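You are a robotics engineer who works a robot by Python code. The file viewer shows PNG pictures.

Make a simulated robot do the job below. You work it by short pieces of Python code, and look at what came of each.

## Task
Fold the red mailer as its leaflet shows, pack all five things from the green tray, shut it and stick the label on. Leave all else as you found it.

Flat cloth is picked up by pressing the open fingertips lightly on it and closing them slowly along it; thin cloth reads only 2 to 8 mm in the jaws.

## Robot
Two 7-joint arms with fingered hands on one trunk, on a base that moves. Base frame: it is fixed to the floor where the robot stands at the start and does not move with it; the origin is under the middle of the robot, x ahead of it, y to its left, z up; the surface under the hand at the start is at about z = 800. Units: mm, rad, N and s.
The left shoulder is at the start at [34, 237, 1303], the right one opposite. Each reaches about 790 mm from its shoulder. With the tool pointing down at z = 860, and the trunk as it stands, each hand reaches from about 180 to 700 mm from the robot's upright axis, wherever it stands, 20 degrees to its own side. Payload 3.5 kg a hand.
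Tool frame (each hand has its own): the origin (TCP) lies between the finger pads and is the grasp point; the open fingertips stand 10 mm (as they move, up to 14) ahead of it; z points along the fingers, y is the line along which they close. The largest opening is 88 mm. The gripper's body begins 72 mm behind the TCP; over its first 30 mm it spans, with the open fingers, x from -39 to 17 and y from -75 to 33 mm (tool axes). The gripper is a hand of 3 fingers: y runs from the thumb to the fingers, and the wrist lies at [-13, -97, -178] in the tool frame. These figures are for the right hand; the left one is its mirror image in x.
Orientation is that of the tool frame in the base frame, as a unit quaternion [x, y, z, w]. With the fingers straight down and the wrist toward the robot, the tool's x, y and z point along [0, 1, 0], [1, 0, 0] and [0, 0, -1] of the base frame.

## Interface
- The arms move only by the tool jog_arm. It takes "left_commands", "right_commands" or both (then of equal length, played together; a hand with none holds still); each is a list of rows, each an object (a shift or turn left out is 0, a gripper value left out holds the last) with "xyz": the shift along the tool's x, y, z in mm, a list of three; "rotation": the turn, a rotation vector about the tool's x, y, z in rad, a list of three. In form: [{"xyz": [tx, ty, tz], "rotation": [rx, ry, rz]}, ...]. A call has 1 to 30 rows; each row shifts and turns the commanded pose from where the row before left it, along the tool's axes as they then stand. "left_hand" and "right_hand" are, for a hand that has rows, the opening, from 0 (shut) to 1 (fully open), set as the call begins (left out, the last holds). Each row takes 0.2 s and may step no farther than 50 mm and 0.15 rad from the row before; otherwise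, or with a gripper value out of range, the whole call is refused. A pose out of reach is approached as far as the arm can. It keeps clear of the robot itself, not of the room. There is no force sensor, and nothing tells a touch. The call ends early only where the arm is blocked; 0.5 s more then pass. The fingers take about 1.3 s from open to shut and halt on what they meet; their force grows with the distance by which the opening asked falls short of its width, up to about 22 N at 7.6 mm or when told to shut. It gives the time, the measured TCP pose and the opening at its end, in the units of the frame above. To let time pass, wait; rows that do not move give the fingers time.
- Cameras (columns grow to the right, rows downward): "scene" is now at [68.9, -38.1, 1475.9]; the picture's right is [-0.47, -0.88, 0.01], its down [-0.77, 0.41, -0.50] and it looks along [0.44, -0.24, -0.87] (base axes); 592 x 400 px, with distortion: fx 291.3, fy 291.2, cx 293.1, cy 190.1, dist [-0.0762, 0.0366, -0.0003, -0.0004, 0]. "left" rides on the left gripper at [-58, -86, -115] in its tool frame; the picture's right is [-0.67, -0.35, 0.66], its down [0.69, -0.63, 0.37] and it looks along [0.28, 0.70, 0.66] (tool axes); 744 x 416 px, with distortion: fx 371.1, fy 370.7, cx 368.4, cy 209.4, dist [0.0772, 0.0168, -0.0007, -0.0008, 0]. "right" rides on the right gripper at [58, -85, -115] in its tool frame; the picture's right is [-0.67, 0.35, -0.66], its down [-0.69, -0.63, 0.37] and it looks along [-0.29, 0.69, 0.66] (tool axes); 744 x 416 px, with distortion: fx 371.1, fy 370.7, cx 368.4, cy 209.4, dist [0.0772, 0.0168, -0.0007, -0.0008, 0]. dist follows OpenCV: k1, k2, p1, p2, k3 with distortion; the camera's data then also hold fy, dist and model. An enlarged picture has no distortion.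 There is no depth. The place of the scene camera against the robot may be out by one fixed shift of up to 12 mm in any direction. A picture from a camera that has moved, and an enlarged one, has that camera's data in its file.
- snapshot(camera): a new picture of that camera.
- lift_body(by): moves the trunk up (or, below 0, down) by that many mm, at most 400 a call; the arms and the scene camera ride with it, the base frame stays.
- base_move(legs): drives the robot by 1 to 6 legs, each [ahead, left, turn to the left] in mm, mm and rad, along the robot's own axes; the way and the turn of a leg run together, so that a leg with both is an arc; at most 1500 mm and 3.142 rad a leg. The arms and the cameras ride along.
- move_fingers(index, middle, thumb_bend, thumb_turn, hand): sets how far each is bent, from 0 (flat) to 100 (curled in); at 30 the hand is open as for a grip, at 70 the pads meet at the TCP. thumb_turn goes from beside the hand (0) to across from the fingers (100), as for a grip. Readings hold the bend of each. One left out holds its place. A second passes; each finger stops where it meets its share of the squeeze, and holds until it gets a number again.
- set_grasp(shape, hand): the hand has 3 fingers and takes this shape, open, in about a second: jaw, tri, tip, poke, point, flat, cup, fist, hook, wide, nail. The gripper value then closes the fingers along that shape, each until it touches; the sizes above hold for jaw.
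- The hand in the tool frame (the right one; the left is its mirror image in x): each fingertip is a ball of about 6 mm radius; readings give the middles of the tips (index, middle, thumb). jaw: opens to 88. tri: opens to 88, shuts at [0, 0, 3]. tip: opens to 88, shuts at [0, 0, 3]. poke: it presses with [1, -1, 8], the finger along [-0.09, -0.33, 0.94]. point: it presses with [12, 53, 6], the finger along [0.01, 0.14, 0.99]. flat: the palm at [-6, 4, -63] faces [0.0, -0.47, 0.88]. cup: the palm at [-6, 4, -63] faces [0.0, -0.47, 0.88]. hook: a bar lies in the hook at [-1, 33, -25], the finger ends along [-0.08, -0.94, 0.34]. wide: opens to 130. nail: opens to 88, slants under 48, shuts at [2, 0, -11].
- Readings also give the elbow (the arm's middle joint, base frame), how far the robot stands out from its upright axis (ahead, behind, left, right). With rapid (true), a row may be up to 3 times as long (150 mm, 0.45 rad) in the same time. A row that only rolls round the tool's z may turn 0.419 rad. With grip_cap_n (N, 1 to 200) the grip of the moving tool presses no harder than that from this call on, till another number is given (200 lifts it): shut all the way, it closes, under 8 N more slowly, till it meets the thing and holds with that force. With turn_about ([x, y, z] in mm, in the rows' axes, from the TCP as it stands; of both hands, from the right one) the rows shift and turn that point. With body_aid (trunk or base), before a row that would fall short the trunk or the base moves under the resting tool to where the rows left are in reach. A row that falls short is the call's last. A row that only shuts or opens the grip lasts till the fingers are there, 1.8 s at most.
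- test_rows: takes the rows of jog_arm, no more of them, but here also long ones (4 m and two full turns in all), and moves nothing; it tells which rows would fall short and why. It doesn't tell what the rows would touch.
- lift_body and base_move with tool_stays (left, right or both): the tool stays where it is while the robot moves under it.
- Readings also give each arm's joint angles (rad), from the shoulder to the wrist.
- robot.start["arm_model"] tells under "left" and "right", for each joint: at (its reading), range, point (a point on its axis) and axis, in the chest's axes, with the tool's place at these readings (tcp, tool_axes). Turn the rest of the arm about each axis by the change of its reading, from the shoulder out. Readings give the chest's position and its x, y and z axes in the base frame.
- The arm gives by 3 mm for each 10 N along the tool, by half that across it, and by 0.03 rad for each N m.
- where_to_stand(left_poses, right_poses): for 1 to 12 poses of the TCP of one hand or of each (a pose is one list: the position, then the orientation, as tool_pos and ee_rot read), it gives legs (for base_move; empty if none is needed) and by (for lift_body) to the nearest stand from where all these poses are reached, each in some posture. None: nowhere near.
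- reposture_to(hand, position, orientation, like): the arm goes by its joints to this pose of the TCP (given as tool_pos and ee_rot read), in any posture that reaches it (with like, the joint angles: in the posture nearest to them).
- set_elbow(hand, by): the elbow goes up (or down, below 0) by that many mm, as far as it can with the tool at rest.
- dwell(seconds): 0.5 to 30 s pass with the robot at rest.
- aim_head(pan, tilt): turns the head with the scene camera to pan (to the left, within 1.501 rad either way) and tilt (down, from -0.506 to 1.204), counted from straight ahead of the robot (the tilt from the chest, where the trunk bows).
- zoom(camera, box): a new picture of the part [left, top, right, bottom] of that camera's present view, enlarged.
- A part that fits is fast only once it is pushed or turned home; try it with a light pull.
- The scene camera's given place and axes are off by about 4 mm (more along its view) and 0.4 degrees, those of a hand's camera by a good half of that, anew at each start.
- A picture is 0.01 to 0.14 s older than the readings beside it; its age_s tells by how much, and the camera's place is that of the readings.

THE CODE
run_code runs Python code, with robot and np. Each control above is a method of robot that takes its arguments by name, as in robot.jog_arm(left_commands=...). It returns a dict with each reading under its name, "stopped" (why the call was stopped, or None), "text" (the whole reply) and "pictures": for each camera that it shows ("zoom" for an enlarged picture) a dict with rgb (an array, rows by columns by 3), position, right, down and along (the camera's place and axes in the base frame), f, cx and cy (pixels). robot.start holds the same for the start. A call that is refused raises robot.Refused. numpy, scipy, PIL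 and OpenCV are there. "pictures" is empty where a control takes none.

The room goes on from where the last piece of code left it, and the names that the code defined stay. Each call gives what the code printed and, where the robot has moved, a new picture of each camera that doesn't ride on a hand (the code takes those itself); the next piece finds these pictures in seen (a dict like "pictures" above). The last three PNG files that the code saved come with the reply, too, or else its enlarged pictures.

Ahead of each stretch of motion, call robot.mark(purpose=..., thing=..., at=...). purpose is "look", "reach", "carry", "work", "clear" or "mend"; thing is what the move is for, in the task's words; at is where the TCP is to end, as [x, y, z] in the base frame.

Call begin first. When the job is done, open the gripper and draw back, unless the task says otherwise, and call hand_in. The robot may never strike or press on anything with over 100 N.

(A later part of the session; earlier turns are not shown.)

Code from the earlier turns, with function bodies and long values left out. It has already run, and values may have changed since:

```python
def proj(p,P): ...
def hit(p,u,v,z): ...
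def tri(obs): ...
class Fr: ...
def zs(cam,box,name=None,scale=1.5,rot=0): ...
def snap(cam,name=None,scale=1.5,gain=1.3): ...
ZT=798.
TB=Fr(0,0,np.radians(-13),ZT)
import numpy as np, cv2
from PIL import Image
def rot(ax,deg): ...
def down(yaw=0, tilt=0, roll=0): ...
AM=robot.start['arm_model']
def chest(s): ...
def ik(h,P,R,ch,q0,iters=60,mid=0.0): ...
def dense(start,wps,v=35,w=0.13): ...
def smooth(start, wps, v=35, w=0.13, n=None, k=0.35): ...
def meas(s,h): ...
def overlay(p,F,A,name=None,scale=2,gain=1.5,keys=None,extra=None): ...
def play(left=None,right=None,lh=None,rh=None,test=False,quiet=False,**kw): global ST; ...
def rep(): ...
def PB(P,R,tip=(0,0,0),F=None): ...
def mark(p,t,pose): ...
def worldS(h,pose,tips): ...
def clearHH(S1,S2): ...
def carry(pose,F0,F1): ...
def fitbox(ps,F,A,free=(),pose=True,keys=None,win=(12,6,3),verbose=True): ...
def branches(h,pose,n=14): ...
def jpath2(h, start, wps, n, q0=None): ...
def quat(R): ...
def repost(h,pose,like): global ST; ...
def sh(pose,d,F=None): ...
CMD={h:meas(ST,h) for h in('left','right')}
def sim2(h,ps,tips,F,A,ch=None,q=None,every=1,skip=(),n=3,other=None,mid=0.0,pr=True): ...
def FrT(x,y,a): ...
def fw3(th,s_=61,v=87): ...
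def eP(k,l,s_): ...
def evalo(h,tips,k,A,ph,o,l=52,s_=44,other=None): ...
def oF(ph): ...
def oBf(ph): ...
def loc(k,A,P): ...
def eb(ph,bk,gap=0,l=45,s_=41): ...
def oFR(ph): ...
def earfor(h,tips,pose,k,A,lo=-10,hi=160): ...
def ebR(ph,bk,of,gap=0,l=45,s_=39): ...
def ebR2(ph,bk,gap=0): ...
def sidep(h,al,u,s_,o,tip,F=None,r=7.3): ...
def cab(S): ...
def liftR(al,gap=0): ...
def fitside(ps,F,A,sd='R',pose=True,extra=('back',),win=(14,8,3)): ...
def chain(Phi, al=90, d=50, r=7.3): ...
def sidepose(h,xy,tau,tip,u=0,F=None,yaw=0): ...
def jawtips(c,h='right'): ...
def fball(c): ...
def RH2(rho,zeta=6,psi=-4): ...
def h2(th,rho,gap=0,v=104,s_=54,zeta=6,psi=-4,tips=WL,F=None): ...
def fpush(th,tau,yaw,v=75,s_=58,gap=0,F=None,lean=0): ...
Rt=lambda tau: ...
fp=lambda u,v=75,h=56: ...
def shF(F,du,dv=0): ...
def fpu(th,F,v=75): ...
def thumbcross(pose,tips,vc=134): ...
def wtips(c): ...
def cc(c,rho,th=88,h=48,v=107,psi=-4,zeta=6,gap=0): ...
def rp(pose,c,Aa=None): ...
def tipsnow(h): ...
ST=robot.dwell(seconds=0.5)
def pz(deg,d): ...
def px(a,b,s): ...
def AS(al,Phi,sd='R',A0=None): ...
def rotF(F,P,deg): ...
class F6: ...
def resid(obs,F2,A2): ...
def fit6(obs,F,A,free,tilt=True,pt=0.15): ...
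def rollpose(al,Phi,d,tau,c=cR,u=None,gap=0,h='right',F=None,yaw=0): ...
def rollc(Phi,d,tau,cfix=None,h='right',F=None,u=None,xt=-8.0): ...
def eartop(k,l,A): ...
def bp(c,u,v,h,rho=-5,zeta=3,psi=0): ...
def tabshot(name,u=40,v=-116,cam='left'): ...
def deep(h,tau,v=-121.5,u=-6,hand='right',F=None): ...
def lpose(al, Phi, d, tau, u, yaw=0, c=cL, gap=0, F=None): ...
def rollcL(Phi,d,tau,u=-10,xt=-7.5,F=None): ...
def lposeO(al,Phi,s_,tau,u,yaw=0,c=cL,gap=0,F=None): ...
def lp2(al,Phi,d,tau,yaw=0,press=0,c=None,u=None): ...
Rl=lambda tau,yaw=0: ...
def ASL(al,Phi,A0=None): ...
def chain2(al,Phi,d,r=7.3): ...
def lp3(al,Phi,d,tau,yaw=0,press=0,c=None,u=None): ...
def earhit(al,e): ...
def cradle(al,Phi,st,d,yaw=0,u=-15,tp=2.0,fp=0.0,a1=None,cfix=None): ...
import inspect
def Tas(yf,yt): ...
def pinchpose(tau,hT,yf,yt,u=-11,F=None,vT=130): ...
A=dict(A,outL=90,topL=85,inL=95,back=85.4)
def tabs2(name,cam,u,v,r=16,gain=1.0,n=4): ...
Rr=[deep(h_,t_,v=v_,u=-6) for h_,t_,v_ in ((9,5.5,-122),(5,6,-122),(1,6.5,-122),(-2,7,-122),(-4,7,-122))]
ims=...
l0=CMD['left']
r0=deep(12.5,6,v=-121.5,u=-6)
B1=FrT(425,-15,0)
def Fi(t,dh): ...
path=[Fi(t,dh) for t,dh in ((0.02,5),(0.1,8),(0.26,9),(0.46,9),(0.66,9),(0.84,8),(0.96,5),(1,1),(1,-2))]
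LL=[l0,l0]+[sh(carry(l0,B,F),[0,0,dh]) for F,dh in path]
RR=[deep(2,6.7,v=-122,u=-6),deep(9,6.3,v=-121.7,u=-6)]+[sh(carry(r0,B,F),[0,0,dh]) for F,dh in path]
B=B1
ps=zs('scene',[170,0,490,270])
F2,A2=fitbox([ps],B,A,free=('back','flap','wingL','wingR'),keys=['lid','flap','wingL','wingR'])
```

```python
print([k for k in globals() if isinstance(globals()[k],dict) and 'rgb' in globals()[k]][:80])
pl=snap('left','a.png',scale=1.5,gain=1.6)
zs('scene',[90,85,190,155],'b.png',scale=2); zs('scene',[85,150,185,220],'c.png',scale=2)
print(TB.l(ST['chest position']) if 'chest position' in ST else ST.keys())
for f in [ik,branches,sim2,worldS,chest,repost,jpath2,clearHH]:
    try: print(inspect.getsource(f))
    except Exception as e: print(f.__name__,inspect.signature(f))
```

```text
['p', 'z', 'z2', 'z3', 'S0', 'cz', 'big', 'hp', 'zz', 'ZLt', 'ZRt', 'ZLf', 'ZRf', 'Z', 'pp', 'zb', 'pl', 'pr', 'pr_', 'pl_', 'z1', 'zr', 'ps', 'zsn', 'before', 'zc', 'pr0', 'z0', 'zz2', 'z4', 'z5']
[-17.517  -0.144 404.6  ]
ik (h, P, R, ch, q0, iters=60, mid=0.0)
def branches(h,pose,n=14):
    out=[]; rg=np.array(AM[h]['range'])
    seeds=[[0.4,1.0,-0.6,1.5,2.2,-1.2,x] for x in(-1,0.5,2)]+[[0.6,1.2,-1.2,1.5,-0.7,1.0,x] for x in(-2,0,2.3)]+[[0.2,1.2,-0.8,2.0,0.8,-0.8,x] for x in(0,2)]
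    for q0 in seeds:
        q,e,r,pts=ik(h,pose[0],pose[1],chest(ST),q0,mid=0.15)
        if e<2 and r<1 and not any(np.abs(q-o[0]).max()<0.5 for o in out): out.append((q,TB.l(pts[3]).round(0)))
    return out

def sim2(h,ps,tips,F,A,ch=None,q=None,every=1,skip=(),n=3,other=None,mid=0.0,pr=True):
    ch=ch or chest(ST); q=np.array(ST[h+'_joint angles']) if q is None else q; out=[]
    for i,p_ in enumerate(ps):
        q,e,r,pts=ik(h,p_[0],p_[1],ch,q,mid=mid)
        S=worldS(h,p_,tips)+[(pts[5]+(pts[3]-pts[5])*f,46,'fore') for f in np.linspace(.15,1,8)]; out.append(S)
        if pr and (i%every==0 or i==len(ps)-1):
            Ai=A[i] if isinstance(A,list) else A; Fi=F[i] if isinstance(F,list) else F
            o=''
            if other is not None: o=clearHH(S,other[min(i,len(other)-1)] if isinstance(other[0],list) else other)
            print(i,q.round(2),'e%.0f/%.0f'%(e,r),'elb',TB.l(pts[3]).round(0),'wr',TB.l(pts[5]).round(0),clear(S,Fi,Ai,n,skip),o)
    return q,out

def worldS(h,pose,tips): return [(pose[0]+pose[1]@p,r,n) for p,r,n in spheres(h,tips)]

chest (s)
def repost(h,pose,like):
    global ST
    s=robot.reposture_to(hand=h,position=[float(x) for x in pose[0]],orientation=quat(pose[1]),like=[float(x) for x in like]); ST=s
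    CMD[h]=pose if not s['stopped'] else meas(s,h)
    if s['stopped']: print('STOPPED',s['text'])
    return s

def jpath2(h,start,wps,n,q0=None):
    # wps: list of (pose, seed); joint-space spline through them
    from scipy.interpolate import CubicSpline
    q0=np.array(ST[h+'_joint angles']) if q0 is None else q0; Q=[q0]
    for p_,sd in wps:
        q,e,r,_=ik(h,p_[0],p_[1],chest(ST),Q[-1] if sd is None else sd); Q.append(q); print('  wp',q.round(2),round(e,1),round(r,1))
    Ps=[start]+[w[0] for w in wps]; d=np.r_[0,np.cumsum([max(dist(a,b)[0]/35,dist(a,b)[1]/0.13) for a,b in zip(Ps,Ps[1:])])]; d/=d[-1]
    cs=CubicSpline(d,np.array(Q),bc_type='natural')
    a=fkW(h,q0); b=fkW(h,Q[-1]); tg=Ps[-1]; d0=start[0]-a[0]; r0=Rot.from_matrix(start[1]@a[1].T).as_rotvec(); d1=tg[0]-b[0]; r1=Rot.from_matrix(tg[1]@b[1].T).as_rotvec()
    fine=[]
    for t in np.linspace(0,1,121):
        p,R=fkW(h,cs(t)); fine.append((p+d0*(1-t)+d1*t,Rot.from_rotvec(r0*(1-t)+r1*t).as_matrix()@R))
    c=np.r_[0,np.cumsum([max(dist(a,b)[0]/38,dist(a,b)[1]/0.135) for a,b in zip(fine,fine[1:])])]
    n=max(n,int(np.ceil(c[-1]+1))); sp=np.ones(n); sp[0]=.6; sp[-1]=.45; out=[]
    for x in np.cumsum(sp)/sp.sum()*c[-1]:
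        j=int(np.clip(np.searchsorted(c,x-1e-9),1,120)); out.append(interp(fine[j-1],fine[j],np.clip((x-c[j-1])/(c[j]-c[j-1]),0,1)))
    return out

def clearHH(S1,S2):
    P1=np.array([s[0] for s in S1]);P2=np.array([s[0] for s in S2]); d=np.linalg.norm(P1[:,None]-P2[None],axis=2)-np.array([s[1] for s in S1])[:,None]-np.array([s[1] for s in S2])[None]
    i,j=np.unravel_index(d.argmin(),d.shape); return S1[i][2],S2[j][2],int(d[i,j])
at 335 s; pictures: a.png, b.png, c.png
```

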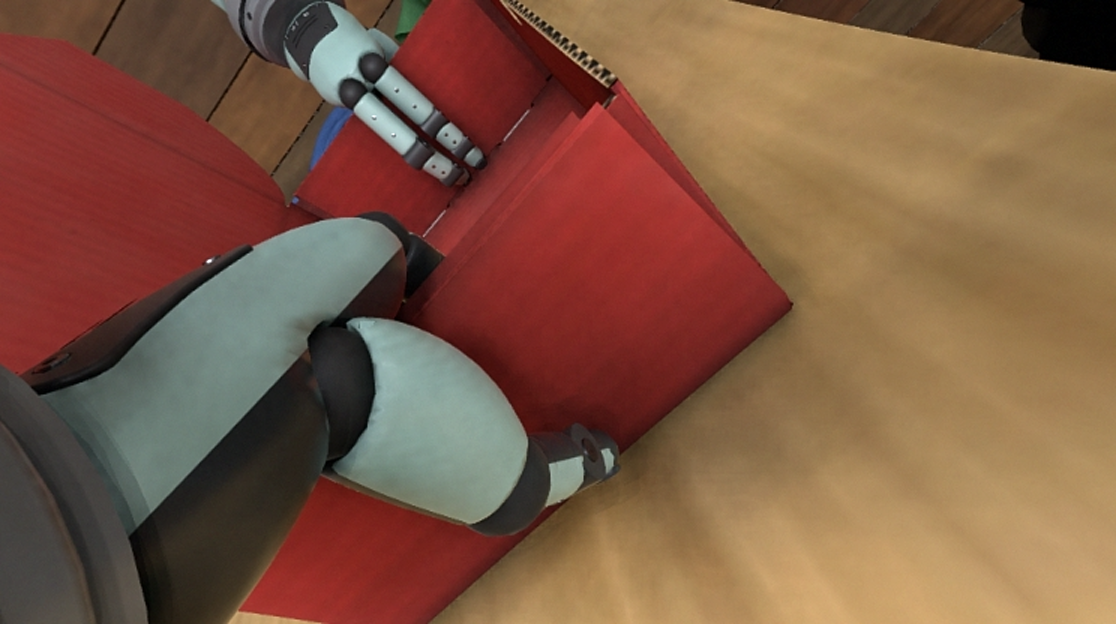

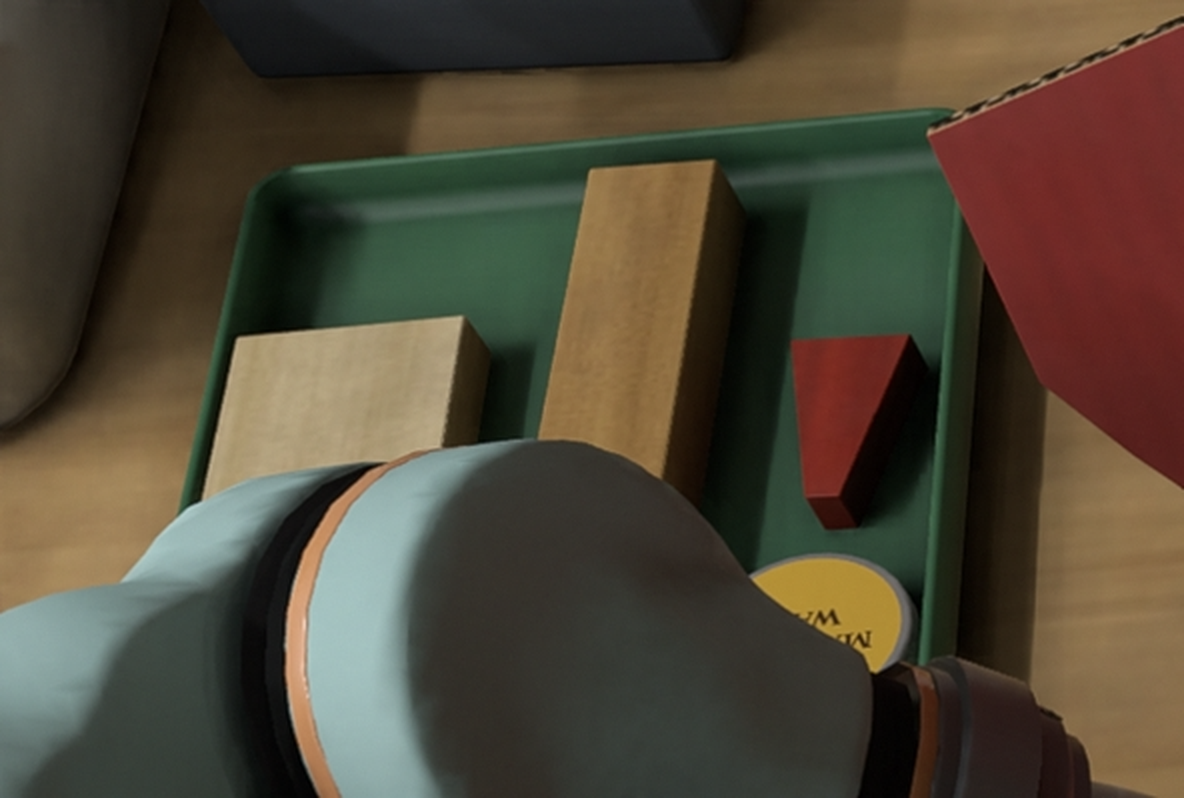

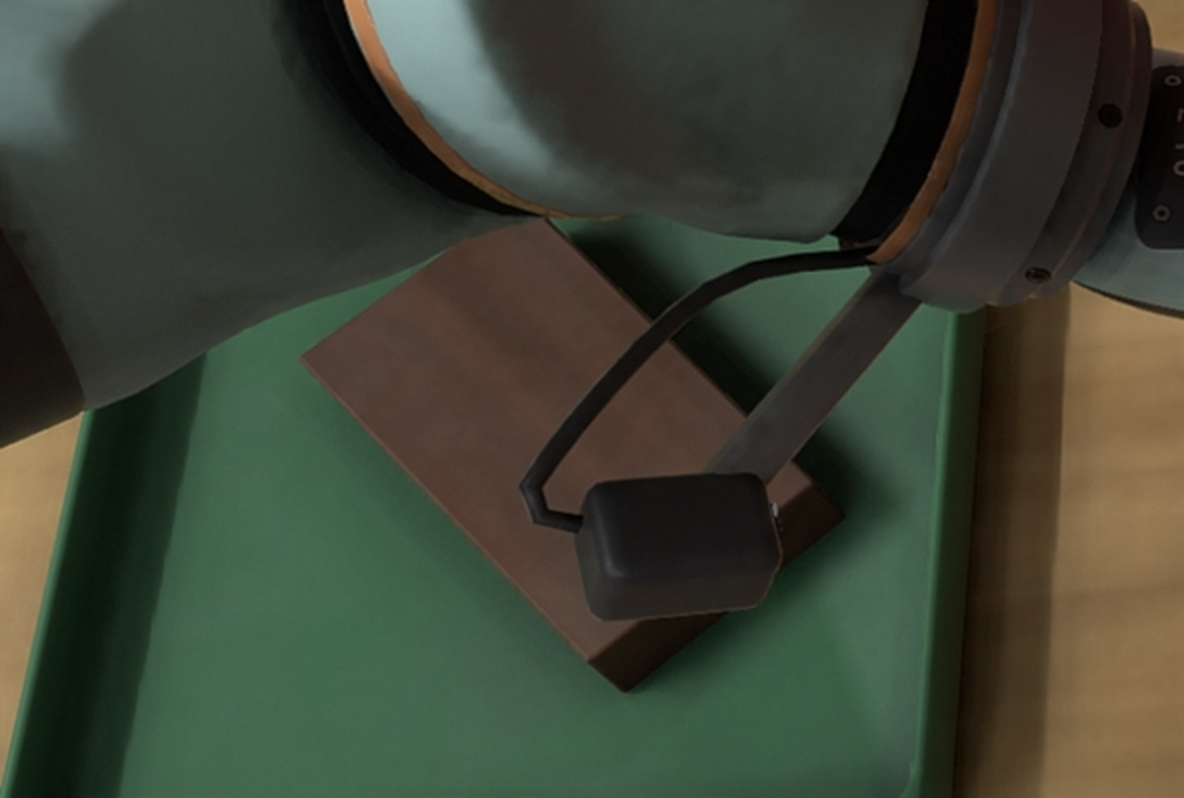

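```python
zA=zs('scene',[90,85,190,155]); zB=zs('scene',[85,150,185,220])
def vert(p,top,bot,s=2,h0=3.0):
    Pb=hit(p,*px(*bot,s),ZT+h0); t=np.array(px(*top,s)); hs=np.arange(0,130,0.1); e=np.linalg.norm(proj(p,Pb+np.outer(hs,[0,0,1]))-t,axis=1); i=e.argmin()
    return TB.l(Pb).round(1)[:2].tolist(),round(hs[i],1),round(e[i],1)
print('bar',vert(zA,(714,160),(746,213)))
print('pale',vert(zA,(462,316),(490,351)))
print('wedge',vert(zA,(910,335),(928,368)),vert(zA,(839,497),(859,527)),vert(zA,(806,497),(826,529)))
print('dark',vert(zB,(588,661),(626,692)),vert(zB,(813,486),(845,516)))
for k in ['S0','ZLt','ZLf','cz','big','hp','before','zsn','z0']:
    p=globals()[k]; print(k,TB.l(p['position']).round(0),round(p['f']),proj(p,TB.w([[440,305,20],[605,370,20],[700,305,20],[745,355,95]])).round(0).tolist())
for k,n in (('ZLt','a'),('ZLf','b')):
    Image.fromarray(cv2.resize(np.asarray(globals()[k]['rgb']),None,fx=2,fy=2,interpolation=cv2.INTER_CUBIC)).save(n+'.png')
```

```text
bar ([706.3, 290.8], np.float64(17.5), np.float64(0.8))
pale ([667.6, 346.0], np.float64(12.3), np.float64(1.4))
wedge ([651.6, 242.9], np.float64(11.2), np.float64(0.2)) ([604.7, 254.6], np.float64(10.8), np.float64(0.9)) ([604.9, 262.1], np.float64(11.3), np.float64(0.1))
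dark ([384.6, 289.9], np.float64(15.2), np.float64(0.6)) ([419.0, 251.7], np.float64(14.2), np.float64(1.7))
S0 [ 76. -22. 678.] 291 [[123.0, 229.0], [101.0, 180.0], [126.0, 148.0], [94.0, 122.0]]
ZLt [ 76. -22. 678.] 2779 [[-163.0, 1406.0], [-395.0, 925.0], [-142.0, 614.0], [-462.0, 358.0]]
ZLf [466.  19. 419.] 2211 [[827.0, 2113.0], [389.0, 1220.0], [517.0, 718.0], [124.0, 571.0]]
cz [ 337. -331.  306.] 550 [[-1108.0, -1228.0], [-472.0, -954.0], [-178.0, -720.0], [-147.0, -909.0]]
big [ 76. -22. 678.] 1110 [[-922.0, 666.0], [-1015.0, 474.0], [-914.0, 350.0], [-1042.0, 247.0]]
hp [466.  19. 419.] 371 [[430.0, 545.0], [353.0, 377.0], [374.0, 291.0], [308.0, 266.0]]
before [621. -57. 169.] 371 [[-10000.0, -10000.0], [-10000.0, -10000.0], [-76814.0, -73666.0], [-31293920409.0, -43249597826.0]]
zsn [198. -13. 412.] 360 [[-87.0, 174.0], [-123.0, 65.0], [-62.0, 7.0], [-144.0, -76.0]]
z0 [111. -14. 584.] 360 [[-11.0, 221.0], [-33.0, 149.0], [7.0, 110.0], [-33.0, 67.0]]
at 335 s; pictures: a.png, b.png
```

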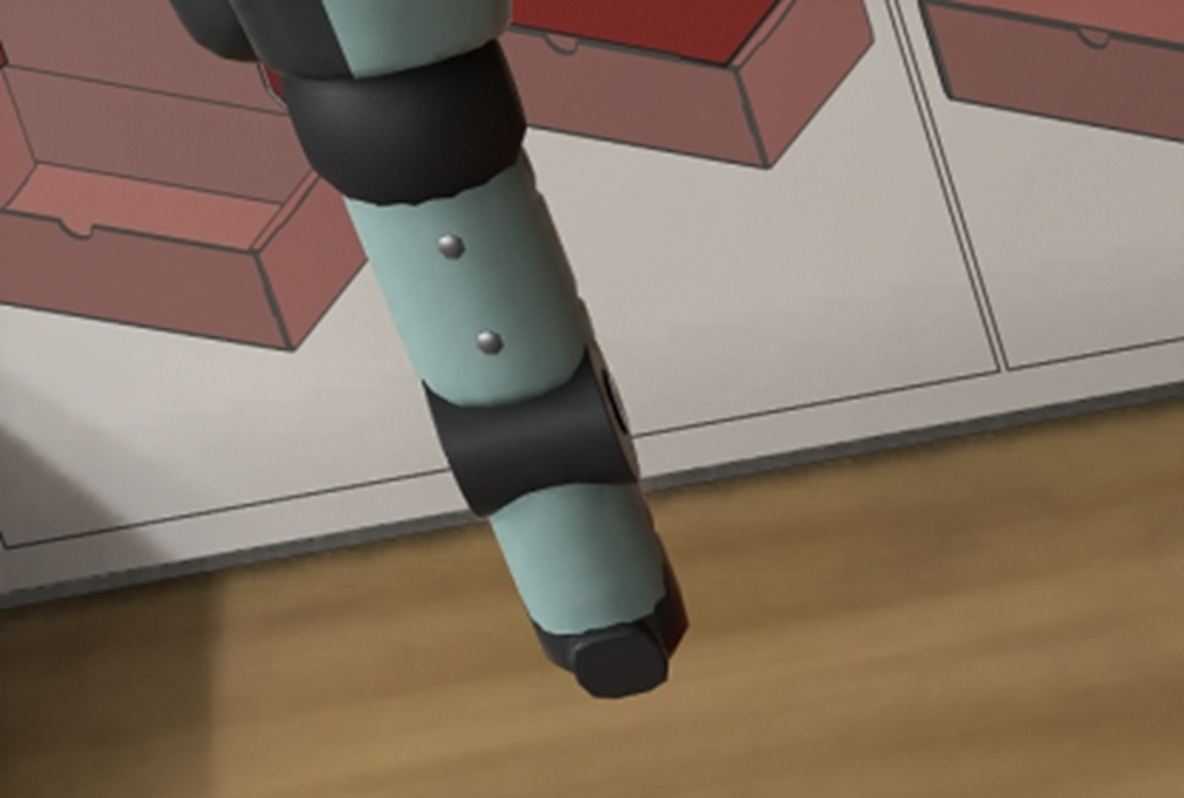

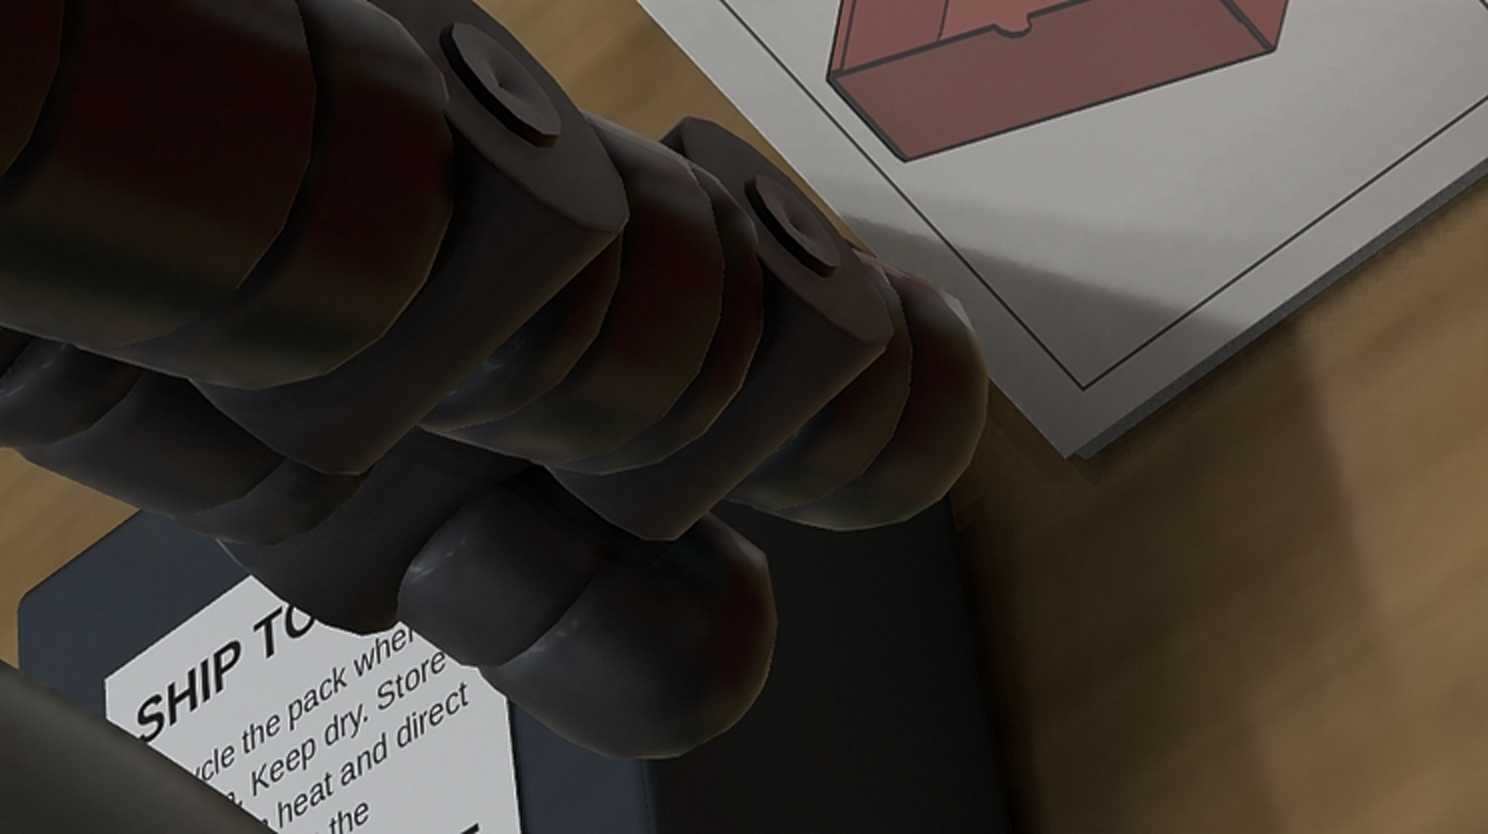

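```python
def TP(x,y,h,yaw=0,lean=(0,0)):
    # tool down, pinch heading yaw; lean=(forward,left) deg that the fingers point
    R=rot([0,1,0],-lean[0])@rot([1,0,0],lean[1])@down(yaw)
    return PB([x,y,h],R,F=TB)
print((TP(0,0,0,-90,(20,0))[1].T@TB.R).round(2))
ch=chest(ST); q0=np.array(ST['left_joint angles'])
print('shoulder',TB.l(ik('left',*CMD['left'],ch,q0)[3][1]).round(0), np.array(AM['left']['range']).round(2).tolist())
for yaw in(-90,90):
  for x in (603,580):
    for rho in (0,12,20,28):
        p_=TP(x,306,13,yaw,(rho,0)); q=q0
        for pp_ in dense(CMD['left'],[TP(500,280,120,yaw/3,(rho,0)),p_],v=40,w=0.2): q,e,r,pts=ik('left',pp_[0],pp_[1],ch,q)
        print(yaw,x,rho,q.round(2),round(e,1),round(r,1),'elb',TB.l(pts[3]).round(0),'wr',TB.l(pts[5]).round(0))
def pl_(p_): return [float(x) for x in p_[0]]+quat(p_[1])
for rho in (0,15):
    print(robot.where_to_stand(left_poses=[pl_(TP(603,306,13,-90,(rho,0))),pl_(TP(603,306,60,-90,(rho,0))),pl_(TP(470,-15,13,0,(10,0)))])['text'])
```

```text
[[ 0.94  0.    0.34]
 [ 0.   -1.    0.  ]
 [ 0.34 -0.   -0.94]]
shoulder [ 36. 241. 407.] [[-1.15, 2.97], [-0.4, 2.57], [-2.57, 2.57], [0.03, 2.51], [-2.86, 2.86], [-2.86, 2.86], [-3.0, 3.0]]
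-90 603 0 [ 1.21  0.64 -1.38  0.36 -1.17  1.5   0.82] 42.1 4.1 elb [309. 339. 317.] wr [573. 388. 216.]
-90 603 12 [ 1.17  0.53 -1.11  0.12 -1.36  1.48  0.59] 13.9 0.9 elb [312. 310. 302.] wr [565. 398. 196.]
-90 603 20 [ 1.04  0.63 -0.81  0.42 -1.56  1.31  0.69] 0.0 0.0 elb [290. 352. 285.] wr [554. 403. 184.]
-90 603 28 [ 0.91  0.75 -0.84  0.72 -1.43  1.08  0.78] 0.0 0.0 elb [260. 392. 272.] wr [531. 403. 176.]
-90 580 0 [ 1.16  0.64 -1.22  0.36 -1.36  1.55  0.81] 24.7 2.1 elb [304. 343. 308.] wr [568. 394. 206.]
-90 580 12 [ 1.04  0.64 -0.83  0.45 -1.64  1.43  0.77] 0.0 0.0 elb [289. 356. 287.] wr [555. 403. 190.]
-90 580 20 [ 0.91  0.76 -0.8   0.76 -1.57  1.22  0.89] 0.0 0.0 elb [258. 396. 273.] wr [531. 403. 184.]
-90 580 28 [ 0.83  0.84 -0.84  0.94 -1.43  1.01  0.9 ] 0.0 0.0 elb [236. 420. 269.] wr [508. 403. 176.]
90 603 0 [ 1.33  0.12  2.17  0.12 -2.15 -1.47  2.24] 3.8 0.4 elb [320. 234. 297.] wr [586. 210. 193.]
90 603 12 [ 1.48 -0.17  2.2   0.8  -2.21 -0.9   1.98] 0.0 0.0 elb [311. 139. 321.] wr [554. 209. 184.]
90 603 20 [ 1.56 -0.2   2.39  0.97 -2.48 -0.61  2.06] 0.0 0.0 elb [309. 122. 337.] wr [530. 209. 176.]
90 603 28 [ 1.53 -0.29  2.29  1.09 -2.38 -0.43  2.03] 0.0 0.0 elb [296. 102. 325.] wr [508. 209. 164.]
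90 580 0 [ 1.31  0.14  2.31  0.06 -2.27 -1.52  2.29] 11.2 1.4 elb [316. 240. 289.] wr [582. 207. 186.]
90 580 12 [ 1.52 -0.26  2.21  1.   -2.14 -0.8   1.85] 0.0 0.0 elb [301. 111. 327.] wr [531. 209. 184.]
90 580 20 [ 1.61 -0.27  2.41  1.13 -2.41 -0.52  1.95] 0.0 0.0 elb [301. 100. 344.] wr [507. 209. 176.]
90 580 28 [ 1.62 -0.3   2.46  1.23 -2.59 -0.3   2.09] 0.0 0.0 elb [295.  90. 344.] wr [485. 209. 164.]
legs: [[150.0, 0.0, 0.0]]
by: -100.0
legs: [[75.0, 0.0, 0.0]]
by: -100.0
at 335 s; pictures: scene
```

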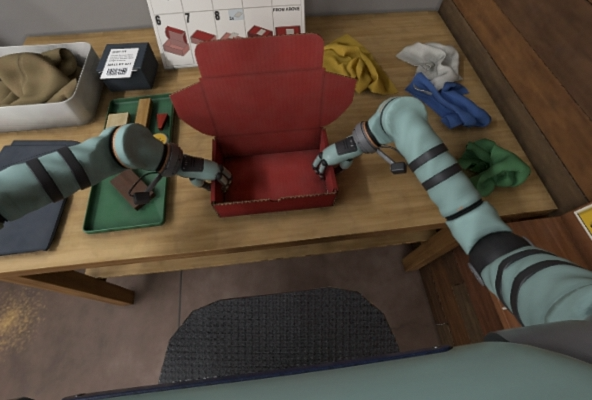

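```python
def basepose(s):
    x,y,a=s['robot x, y, heading']; return Fr(x,y,a,0)
print([k for k in ST.keys()])
Fb0=basepose(ST); m0={h:meas(ST,h) for h in('left','right')}
tgt=CMD['left'][0]+TB.R@np.array([85,0,0.])
robot.mark(purpose='carry',thing='red mailer',at=[float(round(x,1)) for x in tgt])
ST=robot.base_move(legs=[[85,0,0]]); print(ST['stopped'],ST['robot x, y, heading'],ST['chest position'])
Fb1=basepose(ST)
for h in CMD: CMD[h]=carry(CMD[h],Fb0,Fb1)
print(TB.l(Fb1.o),np.degrees(Fb1.a-TB.a))
o=Fb1.w(Fb0.l(B.o)); B=Fr(o[0],o[1],B.a+Fb1.a-Fb0.a,B.o[2]); rep()
ps=zs('scene',[170,0,490,270]); F2,A2=fitbox([ps],B,A,free=('back','flap','wingL','wingR'),keys=['lid','flap','wingL','wingR'])
overlay(ps,B,A,'a.png',scale=2,keys=['base','front','back','lid','flap','wingL','wingR','outL','outR']); print(TB.l(B.o))
```

```text
['stopped', 'text', 'time_s', 'left_tool_pos', 'left_ee_rot', 'left_width', 'left_shape', 'left_bend', 'left_fingertips', 'left_joint angles', 'left_elbow', 'right_tool_pos', 'right_ee_rot', 'right_width', 'right_shape', 'right_bend', 'right_fingertips', 'right_joint angles', 'right_elbow', "left joints allow a turn about the tool's z of", "right joints allow a turn about the tool's z of", 'trunk travel left (down, up)', 'robot x, y, heading', 'stands out', 'chest position', 'chest axes', 'head pan, tilt', 'pictures']
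None [69.7, -10.8, -0.227] [65.3, -15.5, 1200.9]
[  70.343    5.156 -798.   ] -0.006141949469686882
left B [-12.7 120.5  17.7] err [-0.7 -0.6  0.7] rot [-0.  -0.1  0.1] w 5.8 bend [69.0, 68.0, 66.0, 100.0]
    tips [[-18.6, 112.3, 16.2], [-2.9, 112.1, 15.6], [-12.4, 128.5, 15.7]] tool [[-6.0, 7.8, 2.9], [9.7, 7.9, 3.5], [0.3, -8.3, 0.6]] 
    q [0.841, 0.883, -1.138, 1.607, -1.511, 0.862, 1.803] elb [317. 425. 271.]
right B [  -4.1 -122.2   18. ] err [ 1.9 -0.7  7.5] rot [ 1.6 -0.5 -0.3] w 2.6 bend [66.0, 67.0, 68.0, 100.0]
    tips [[-9.8, -113.7, 14.9], [5.2, -112.9, 15.2], [-4.2, -129.1, 15.1]] tool [[5.7, 8.0, 4.1], [-9.3, 8.9, 4.1], [0.1, -7.2, 2.0]] 
    q [0.436, 0.443, -0.284, 1.567, 1.765, -1.726, -0.63] elb [ 246. -348.  154.]
fit n 77 med 0.28 TB [515.6 -14.9] ang 0.67 {'back': np.float64(85.2), 'flap': np.float64(-0.4), 'wingL': np.float64(1.9), 'wingR': np.float64(0.9)}
[509.884 -14.595   0.   ]
at 337 s; pictures: scene, a.png
```

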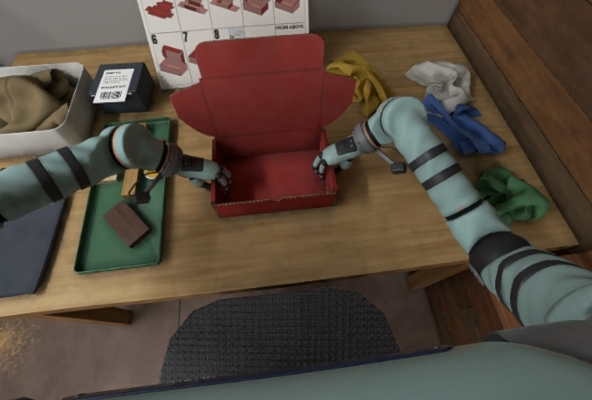

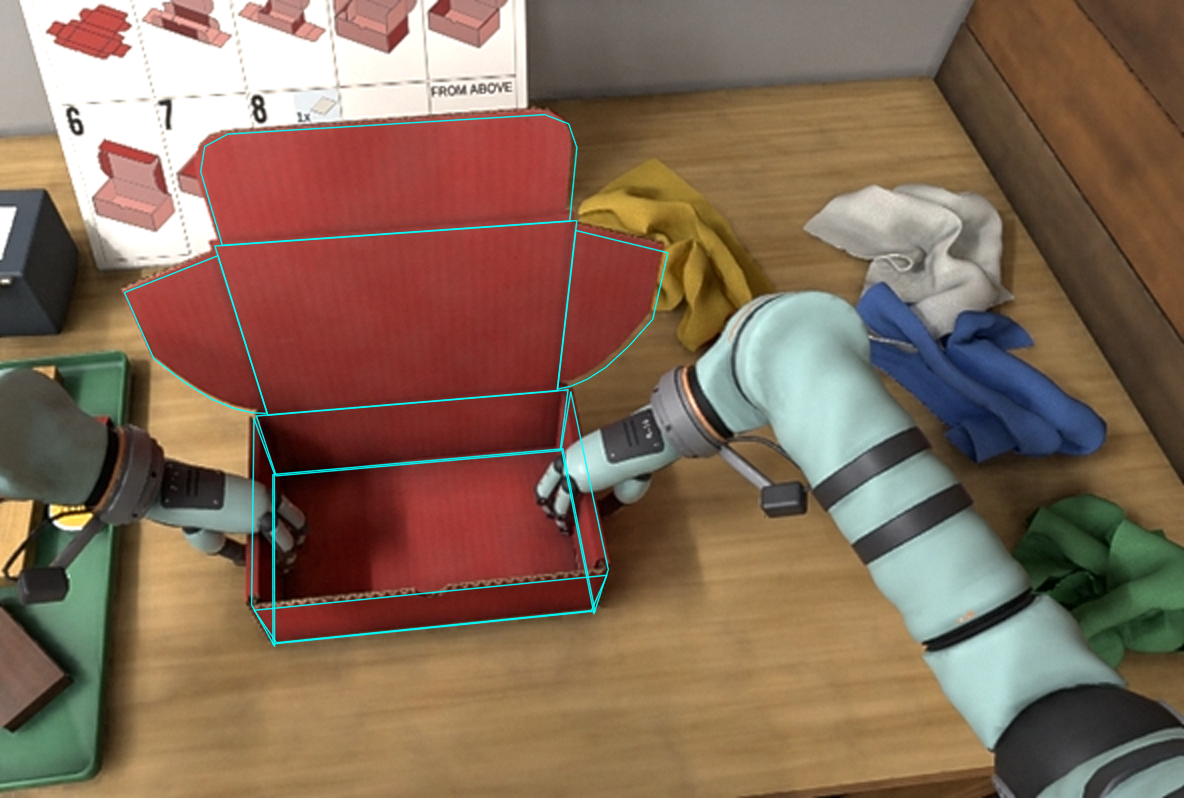

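```python
l0=CMD['left']; r0=CMD['right']
pre=TP(603,306,120,-90,(4,0))
L=[l0,sh(l0,[0,0,12]),sh(l0,[0,1,40])]+smooth(sh(l0,[0,1,40]),[sh(l0,[0,6,88]),TP(530,205,128,-90,(2,-5)),pre],v=38,w=0.12)
R=[r0,sh(r0,[0,0,12]),sh(r0,[0,-1,40])]+smooth(sh(r0,[0,-1,40]),[sh(r0,[0,-6,86]),deep(135,6,v=-195,u=-15)],v=30,w=0.12)
qL,SL=sim2('left',L,jawtips(48,'left'),B,A,every=1,n=2); qR,SR=sim2('right',R,jawtips(44),B,A,every=1,n=2)
play(L,R,test=True)
```

```text
0 [ 0.85  0.87 -1.14  1.59 -1.51  0.87  1.79] e0/0 elb [318. 424. 269.] wr [511. 233. 175.] [('table:thumbT', 0), ('outL:palm', 1)] 
1 [ 0.86  0.89 -1.14  1.62 -1.51  0.88  1.82] e0/0 elb [319. 428. 275.] wr [511. 233. 187.] [('topL:palm', 8), ('outL:palm', 8)] 
2 [ 0.9   0.94 -1.12  1.69 -1.52  0.9   1.88] e0/0 elb [321. 436. 291.] wr [511. 234. 215.] [('inL:indexT', 11), ('inL:index2', 12)] 
3 [ 0.92  0.97 -1.11  1.73 -1.51  0.92  1.91] e0/0 elb [321. 441. 302.] wr [511. 236. 235.] [('inL:indexT', 9), ('topL:indexT', 9)] 
4 [ 0.95  1.03 -1.09  1.77 -1.49  0.96  1.92] e0/0 elb [319. 452. 320.] wr [514. 248. 264.] [('inL:middleT', 18), ('topL:middleT', 18)] 
5 [ 0.96  1.09 -1.07  1.75 -1.46  1.02  1.84] e0/0 elb [313. 462. 333.] wr [522. 273. 278.] [('outL:middleT', 33), ('topL:middleT', 33)] 
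6 [ 0.97  1.14 -1.06  1.71 -1.43  1.08  1.75] e0/0 elb [308. 470. 345.] wr [531. 299. 289.] [('wingL:palm', 49), ('wingL:middle2', 56)] 
7 [ 0.99  1.16 -1.06  1.63 -1.41  1.15  1.65] e0/0 elb [306. 474. 352.] wr [544. 323. 295.] [('wingL:middle2', 46), ('wingL:middle1', 47)] 
8 [ 1.01  1.16 -1.06  1.53 -1.39  1.21  1.54] e0/0 elb [308. 473. 356.] wr [560. 347. 298.] [('wingL:middle2', 47), ('wingL:middle1', 50)] 
9 [ 1.03  1.15 -1.08  1.4  -1.39  1.28  1.42] e0/0 elb [314. 468. 357.] wr [578. 370. 298.] [('wingL:middle2', 64), ('wingL:middle1', 66)] 
10 [ 1.07  1.12 -1.1   1.26 -1.39  1.35  1.3 ] e0/0 elb [323. 461. 358.] wr [595. 393. 298.] [('wingL:middle2', 88), ('wingL:index2', 89)] 
11 [ 1.08  1.1  -1.11  1.19 -1.4   1.39  1.25] e0/0 elb [327. 457. 359.] wr [603. 403. 298.] [('wingL:index2', 101), ('wingL:middle2', 101)] 
0 [ 0.44  0.44 -0.3   1.54  1.75 -1.73 -0.64] e0/0 elb [ 246. -346.  153.] wr [ 517. -251.  177.] [('table:thumbT', -4), ('outR:palm', -4)] 
1 [ 0.45  0.45 -0.3   1.57  1.77 -1.75 -0.6 ] e0/0 elb [ 249. -350.  156.] wr [ 517. -251.  189.] [('topR:palm', 1), ('outR:palm', 1)] 
2 [ 0.48  0.49 -0.3   1.64  1.82 -1.78 -0.51] e0/0 elb [ 255. -360.  165.] wr [ 517. -252.  217.] [('inR:indexT', 8), ('inR:middleT', 9)] 
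3 [ 0.49  0.52 -0.3   1.67  1.85 -1.8  -0.46] e0/0 elb [ 259. -366.  170.] wr [ 517. -254.  232.] [('inR:indexT', 6), ('inR:middleT', 8)] 
4 [ 0.52  0.56 -0.3   1.71  1.91 -1.82 -0.4 ] e0/0 elb [ 265. -375.  180.] wr [ 516. -258.  255.] [('inR:indexT', 5), ('topR:indexT', 5)] 
5 [ 0.52  0.61 -0.27  1.74  1.98 -1.85 -0.37] e0/0 elb [ 265. -390.  189.] wr [ 514. -274.  272.] [('topR:middleT', 17), ('outR:middleT', 17)] 
6 [ 0.51  0.67 -0.24  1.76  2.04 -1.87 -0.37] e0/0 elb [ 261. -405.  198.] wr [ 512. -294.  284.] [('topR:middleT', 35), ('outR:middleT', 35)] 
7 [ 0.5   0.73 -0.21  1.77  2.11 -1.89 -0.37] e0/0 elb [ 256. -420.  207.] wr [ 509. -315.  296.] [('topR:middleT', 56), ('outR:middleT', 56)] 
8 [ 0.5   0.75 -0.2   1.78  2.14 -1.9  -0.37] e0/0 elb [ 254. -426.  212.] wr [ 508. -325.  302.] [('topR:middleT', 66), ('outR:middleT', 66)] 
every row is in reach
left fingertips at the last pose, as now bent (base frame): [[647.0, 156.0, 916.0], [663.0, 152.0, 917.0], [657.0, 170.0, 918.0]]
right fingertips at the last pose, as now bent (base frame): [[431.0, -309.0, 935.0], [445.0, -311.0, 935.0], [432.0, -325.0, 935.0]]
at 337 s; pictures: scene
```

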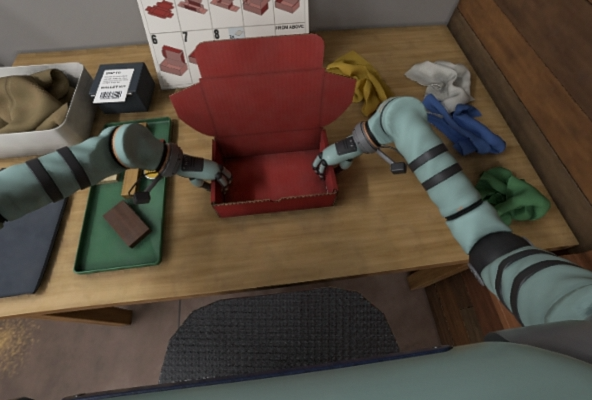

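```python
mark('reach','long wooden bar in the green tray',L[-1])
play(L,R,lh=(50-13)/131,rh=(44-13)/87)
zA=zs('scene',[70,100,200,230],'a.png',scale=2); pl=snap('left','b.png',scale=1.6,gain=1.5); pr_=snap('right','c.png',scale=1.4,gain=1.5)
```

```text
left B [ 91.5 320.3 120.2] err [-1.7 -0.3  0.2] rot [-0.   0.2  0. ] w 35.4 bend [54.0, 53.0, 54.0, 100.0]
    tips [[85.9, 296.0, 116.6], [101.0, 295.3, 117.3], [92.2, 344.9, 117.6]] tool [[-5.8, 24.3, 3.2], [9.3, 25.0, 3.5], [0.6, -24.6, 2.6]] 
    q [1.075, 1.115, -1.1, 1.21, -1.398, 1.386, 1.257] elb [326. 458. 358.]
right B [ -15.7 -197.4  139.5] err [-0.7 -2.4  4.5] rot [ 1.4 -0.4 -0.3] w 32.6 bend [56.0, 56.0, 54.0, 100.0]
    tips [[-20.5, -174.7, 139.0], [-6.2, -175.0, 139.5], [-15.8, -219.2, 134.4]] tool [[4.9, 22.4, 3.4], [-9.4, 22.2, 3.0], [0.0, -22.3, 2.2]] 
    q [0.489, 0.778, -0.194, 1.799, 2.161, -1.862, -0.384] elb [ 247. -432.  215.]
at 341 s; pictures: scene, a.png, b.png, c.png
```

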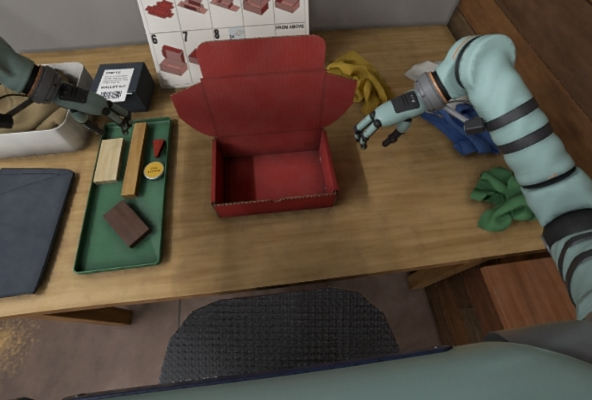

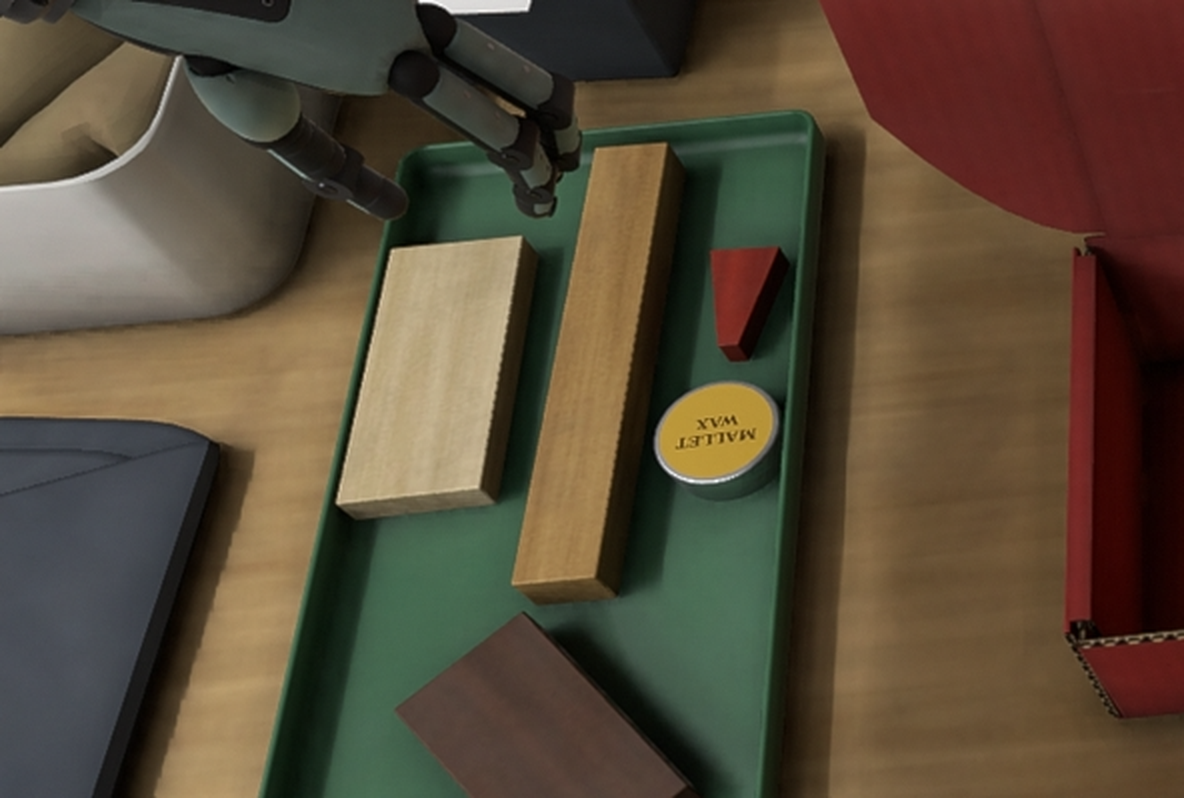

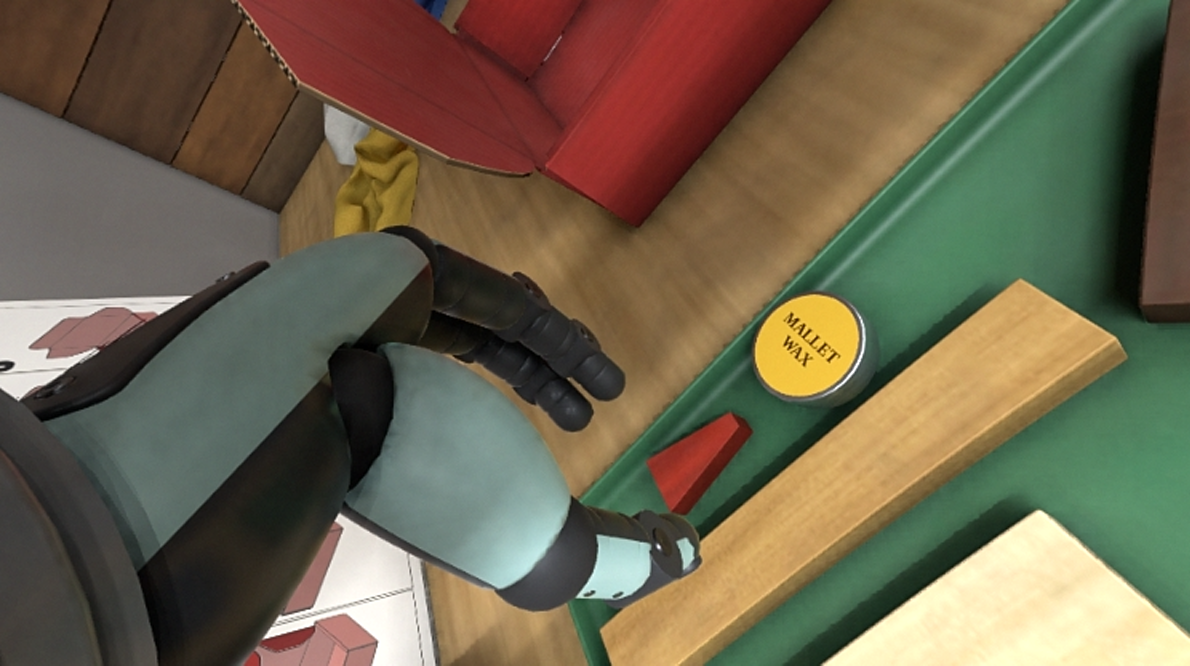

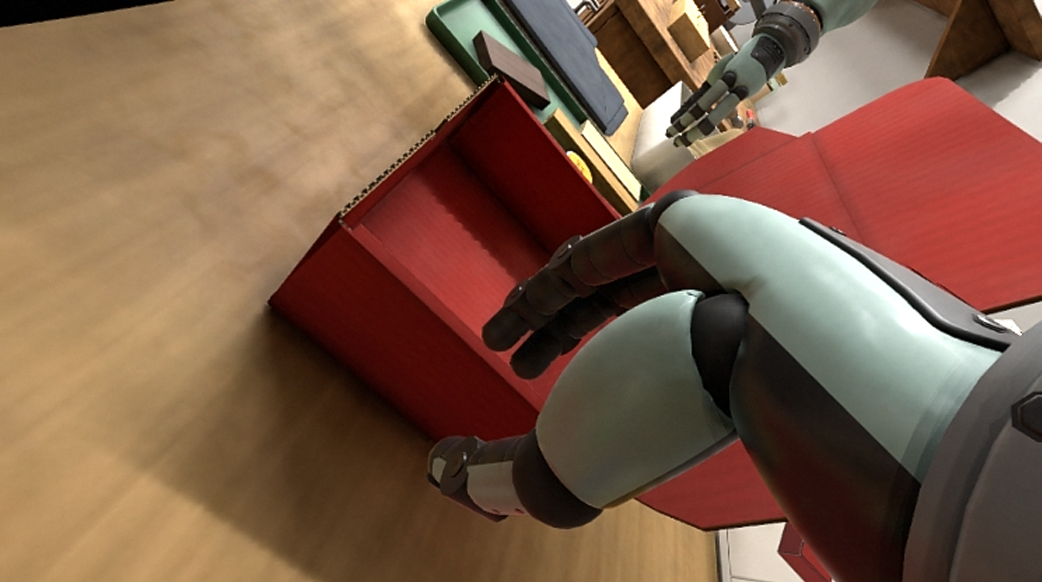

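```python
def T2(a,b,pa=zA,pb=pl,sa=2,sb=1.6):
    X,e=tri([(pa,*px(*a,sa)),(pb,*px(*b,sb))]); return TB.l(X).round(1).tolist(),e[0]
def H1(a,h,p=zA,s=2): return TB.l(hit(p,*px(*a,s),ZT+h)).round(1)[:2].tolist()
for n,a,b in [('bar nr',(598,578),(1022,280)),('bar nl',(513,584),(1120,340)),('bar nl bot',(533,603),(1127,357)),('bar fl',(595,149),(600,631)),('pale nr',(481,489),(1040,510)),('wedge s r',(738,345),(731,412)),('wedge s l',(720,346),(741,424)),('wedge L r',(780,247),(646,462)),('wedge L l',(711,251),(672,511)),('tin',(716,433),(808,346)),('dark',(524,613),(1139,304))]:
    print(n,T2(a,b))
print('bar',[H1(a,21) for a in((598,578),(513,584),(595,149),(667,143))])
print('pale',[H1(a,15.5) for a in((481,489),(336,505),(391,248),(522,236))])
print('tin',[H1(a,20) for a in((654,440),(779,425),(728,381),(705,485))], 'bottom',H1((722,500),3))
print('bin',H1((245,310),0),H1((305,250),0),H1((60,183),120),H1((170,80),120))
zB=zs('scene',[70,180,190,280],'a.png',scale=2)
zC=zs('scene',[80,50,170,120],'b.png',scale=2)
ps=zs('scene',[170,0,490,270],'c.png',scale=2)
```

```text
bar nr ([503.2, 293.9, 17.3], np.float64(0.7))
bar nl ([503.5, 323.6, 18.1], np.float64(0.9))
bar nl bot ([503.6, 323.7, 3.1], np.float64(0.4))
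bar fl ([685.3, 306.1, 45.4], np.float64(1.6))
pale nr ([549.7, 345.1, 12.1], np.float64(0.4))
wedge s r ([605.9, 255.7, 12.3], np.float64(0.3))
wedge s l ([605.8, 262.8, 12.2], np.float64(0.7))
wedge L r ([653.9, 243.8, 11.9], np.float64(0.0))
wedge L l ([654.1, 271.2, 12.2], np.float64(0.3))
tin ([563.4, 259.0, 14.7], np.float64(0.5))
dark ([492.8, 318.7, 16.0], np.float64(0.2))
bar [[501.8, 291.5], [502.6, 321.4], [705.8, 320.1], [706.0, 291.0]]
pale [[547.9, 342.8], [546.6, 394.9], [666.8, 397.5], [667.5, 346.3]]
tin [[559.8, 279.1], [561.5, 233.0], [583.9, 254.2], [537.8, 257.9]] bottom [541.0, 258.9]
bin [654.0, 461.1] [682.7, 443.6] [617.2, 436.9] [660.6, 412.0]
at 341 s; pictures: a.png, b.png, c.png
```

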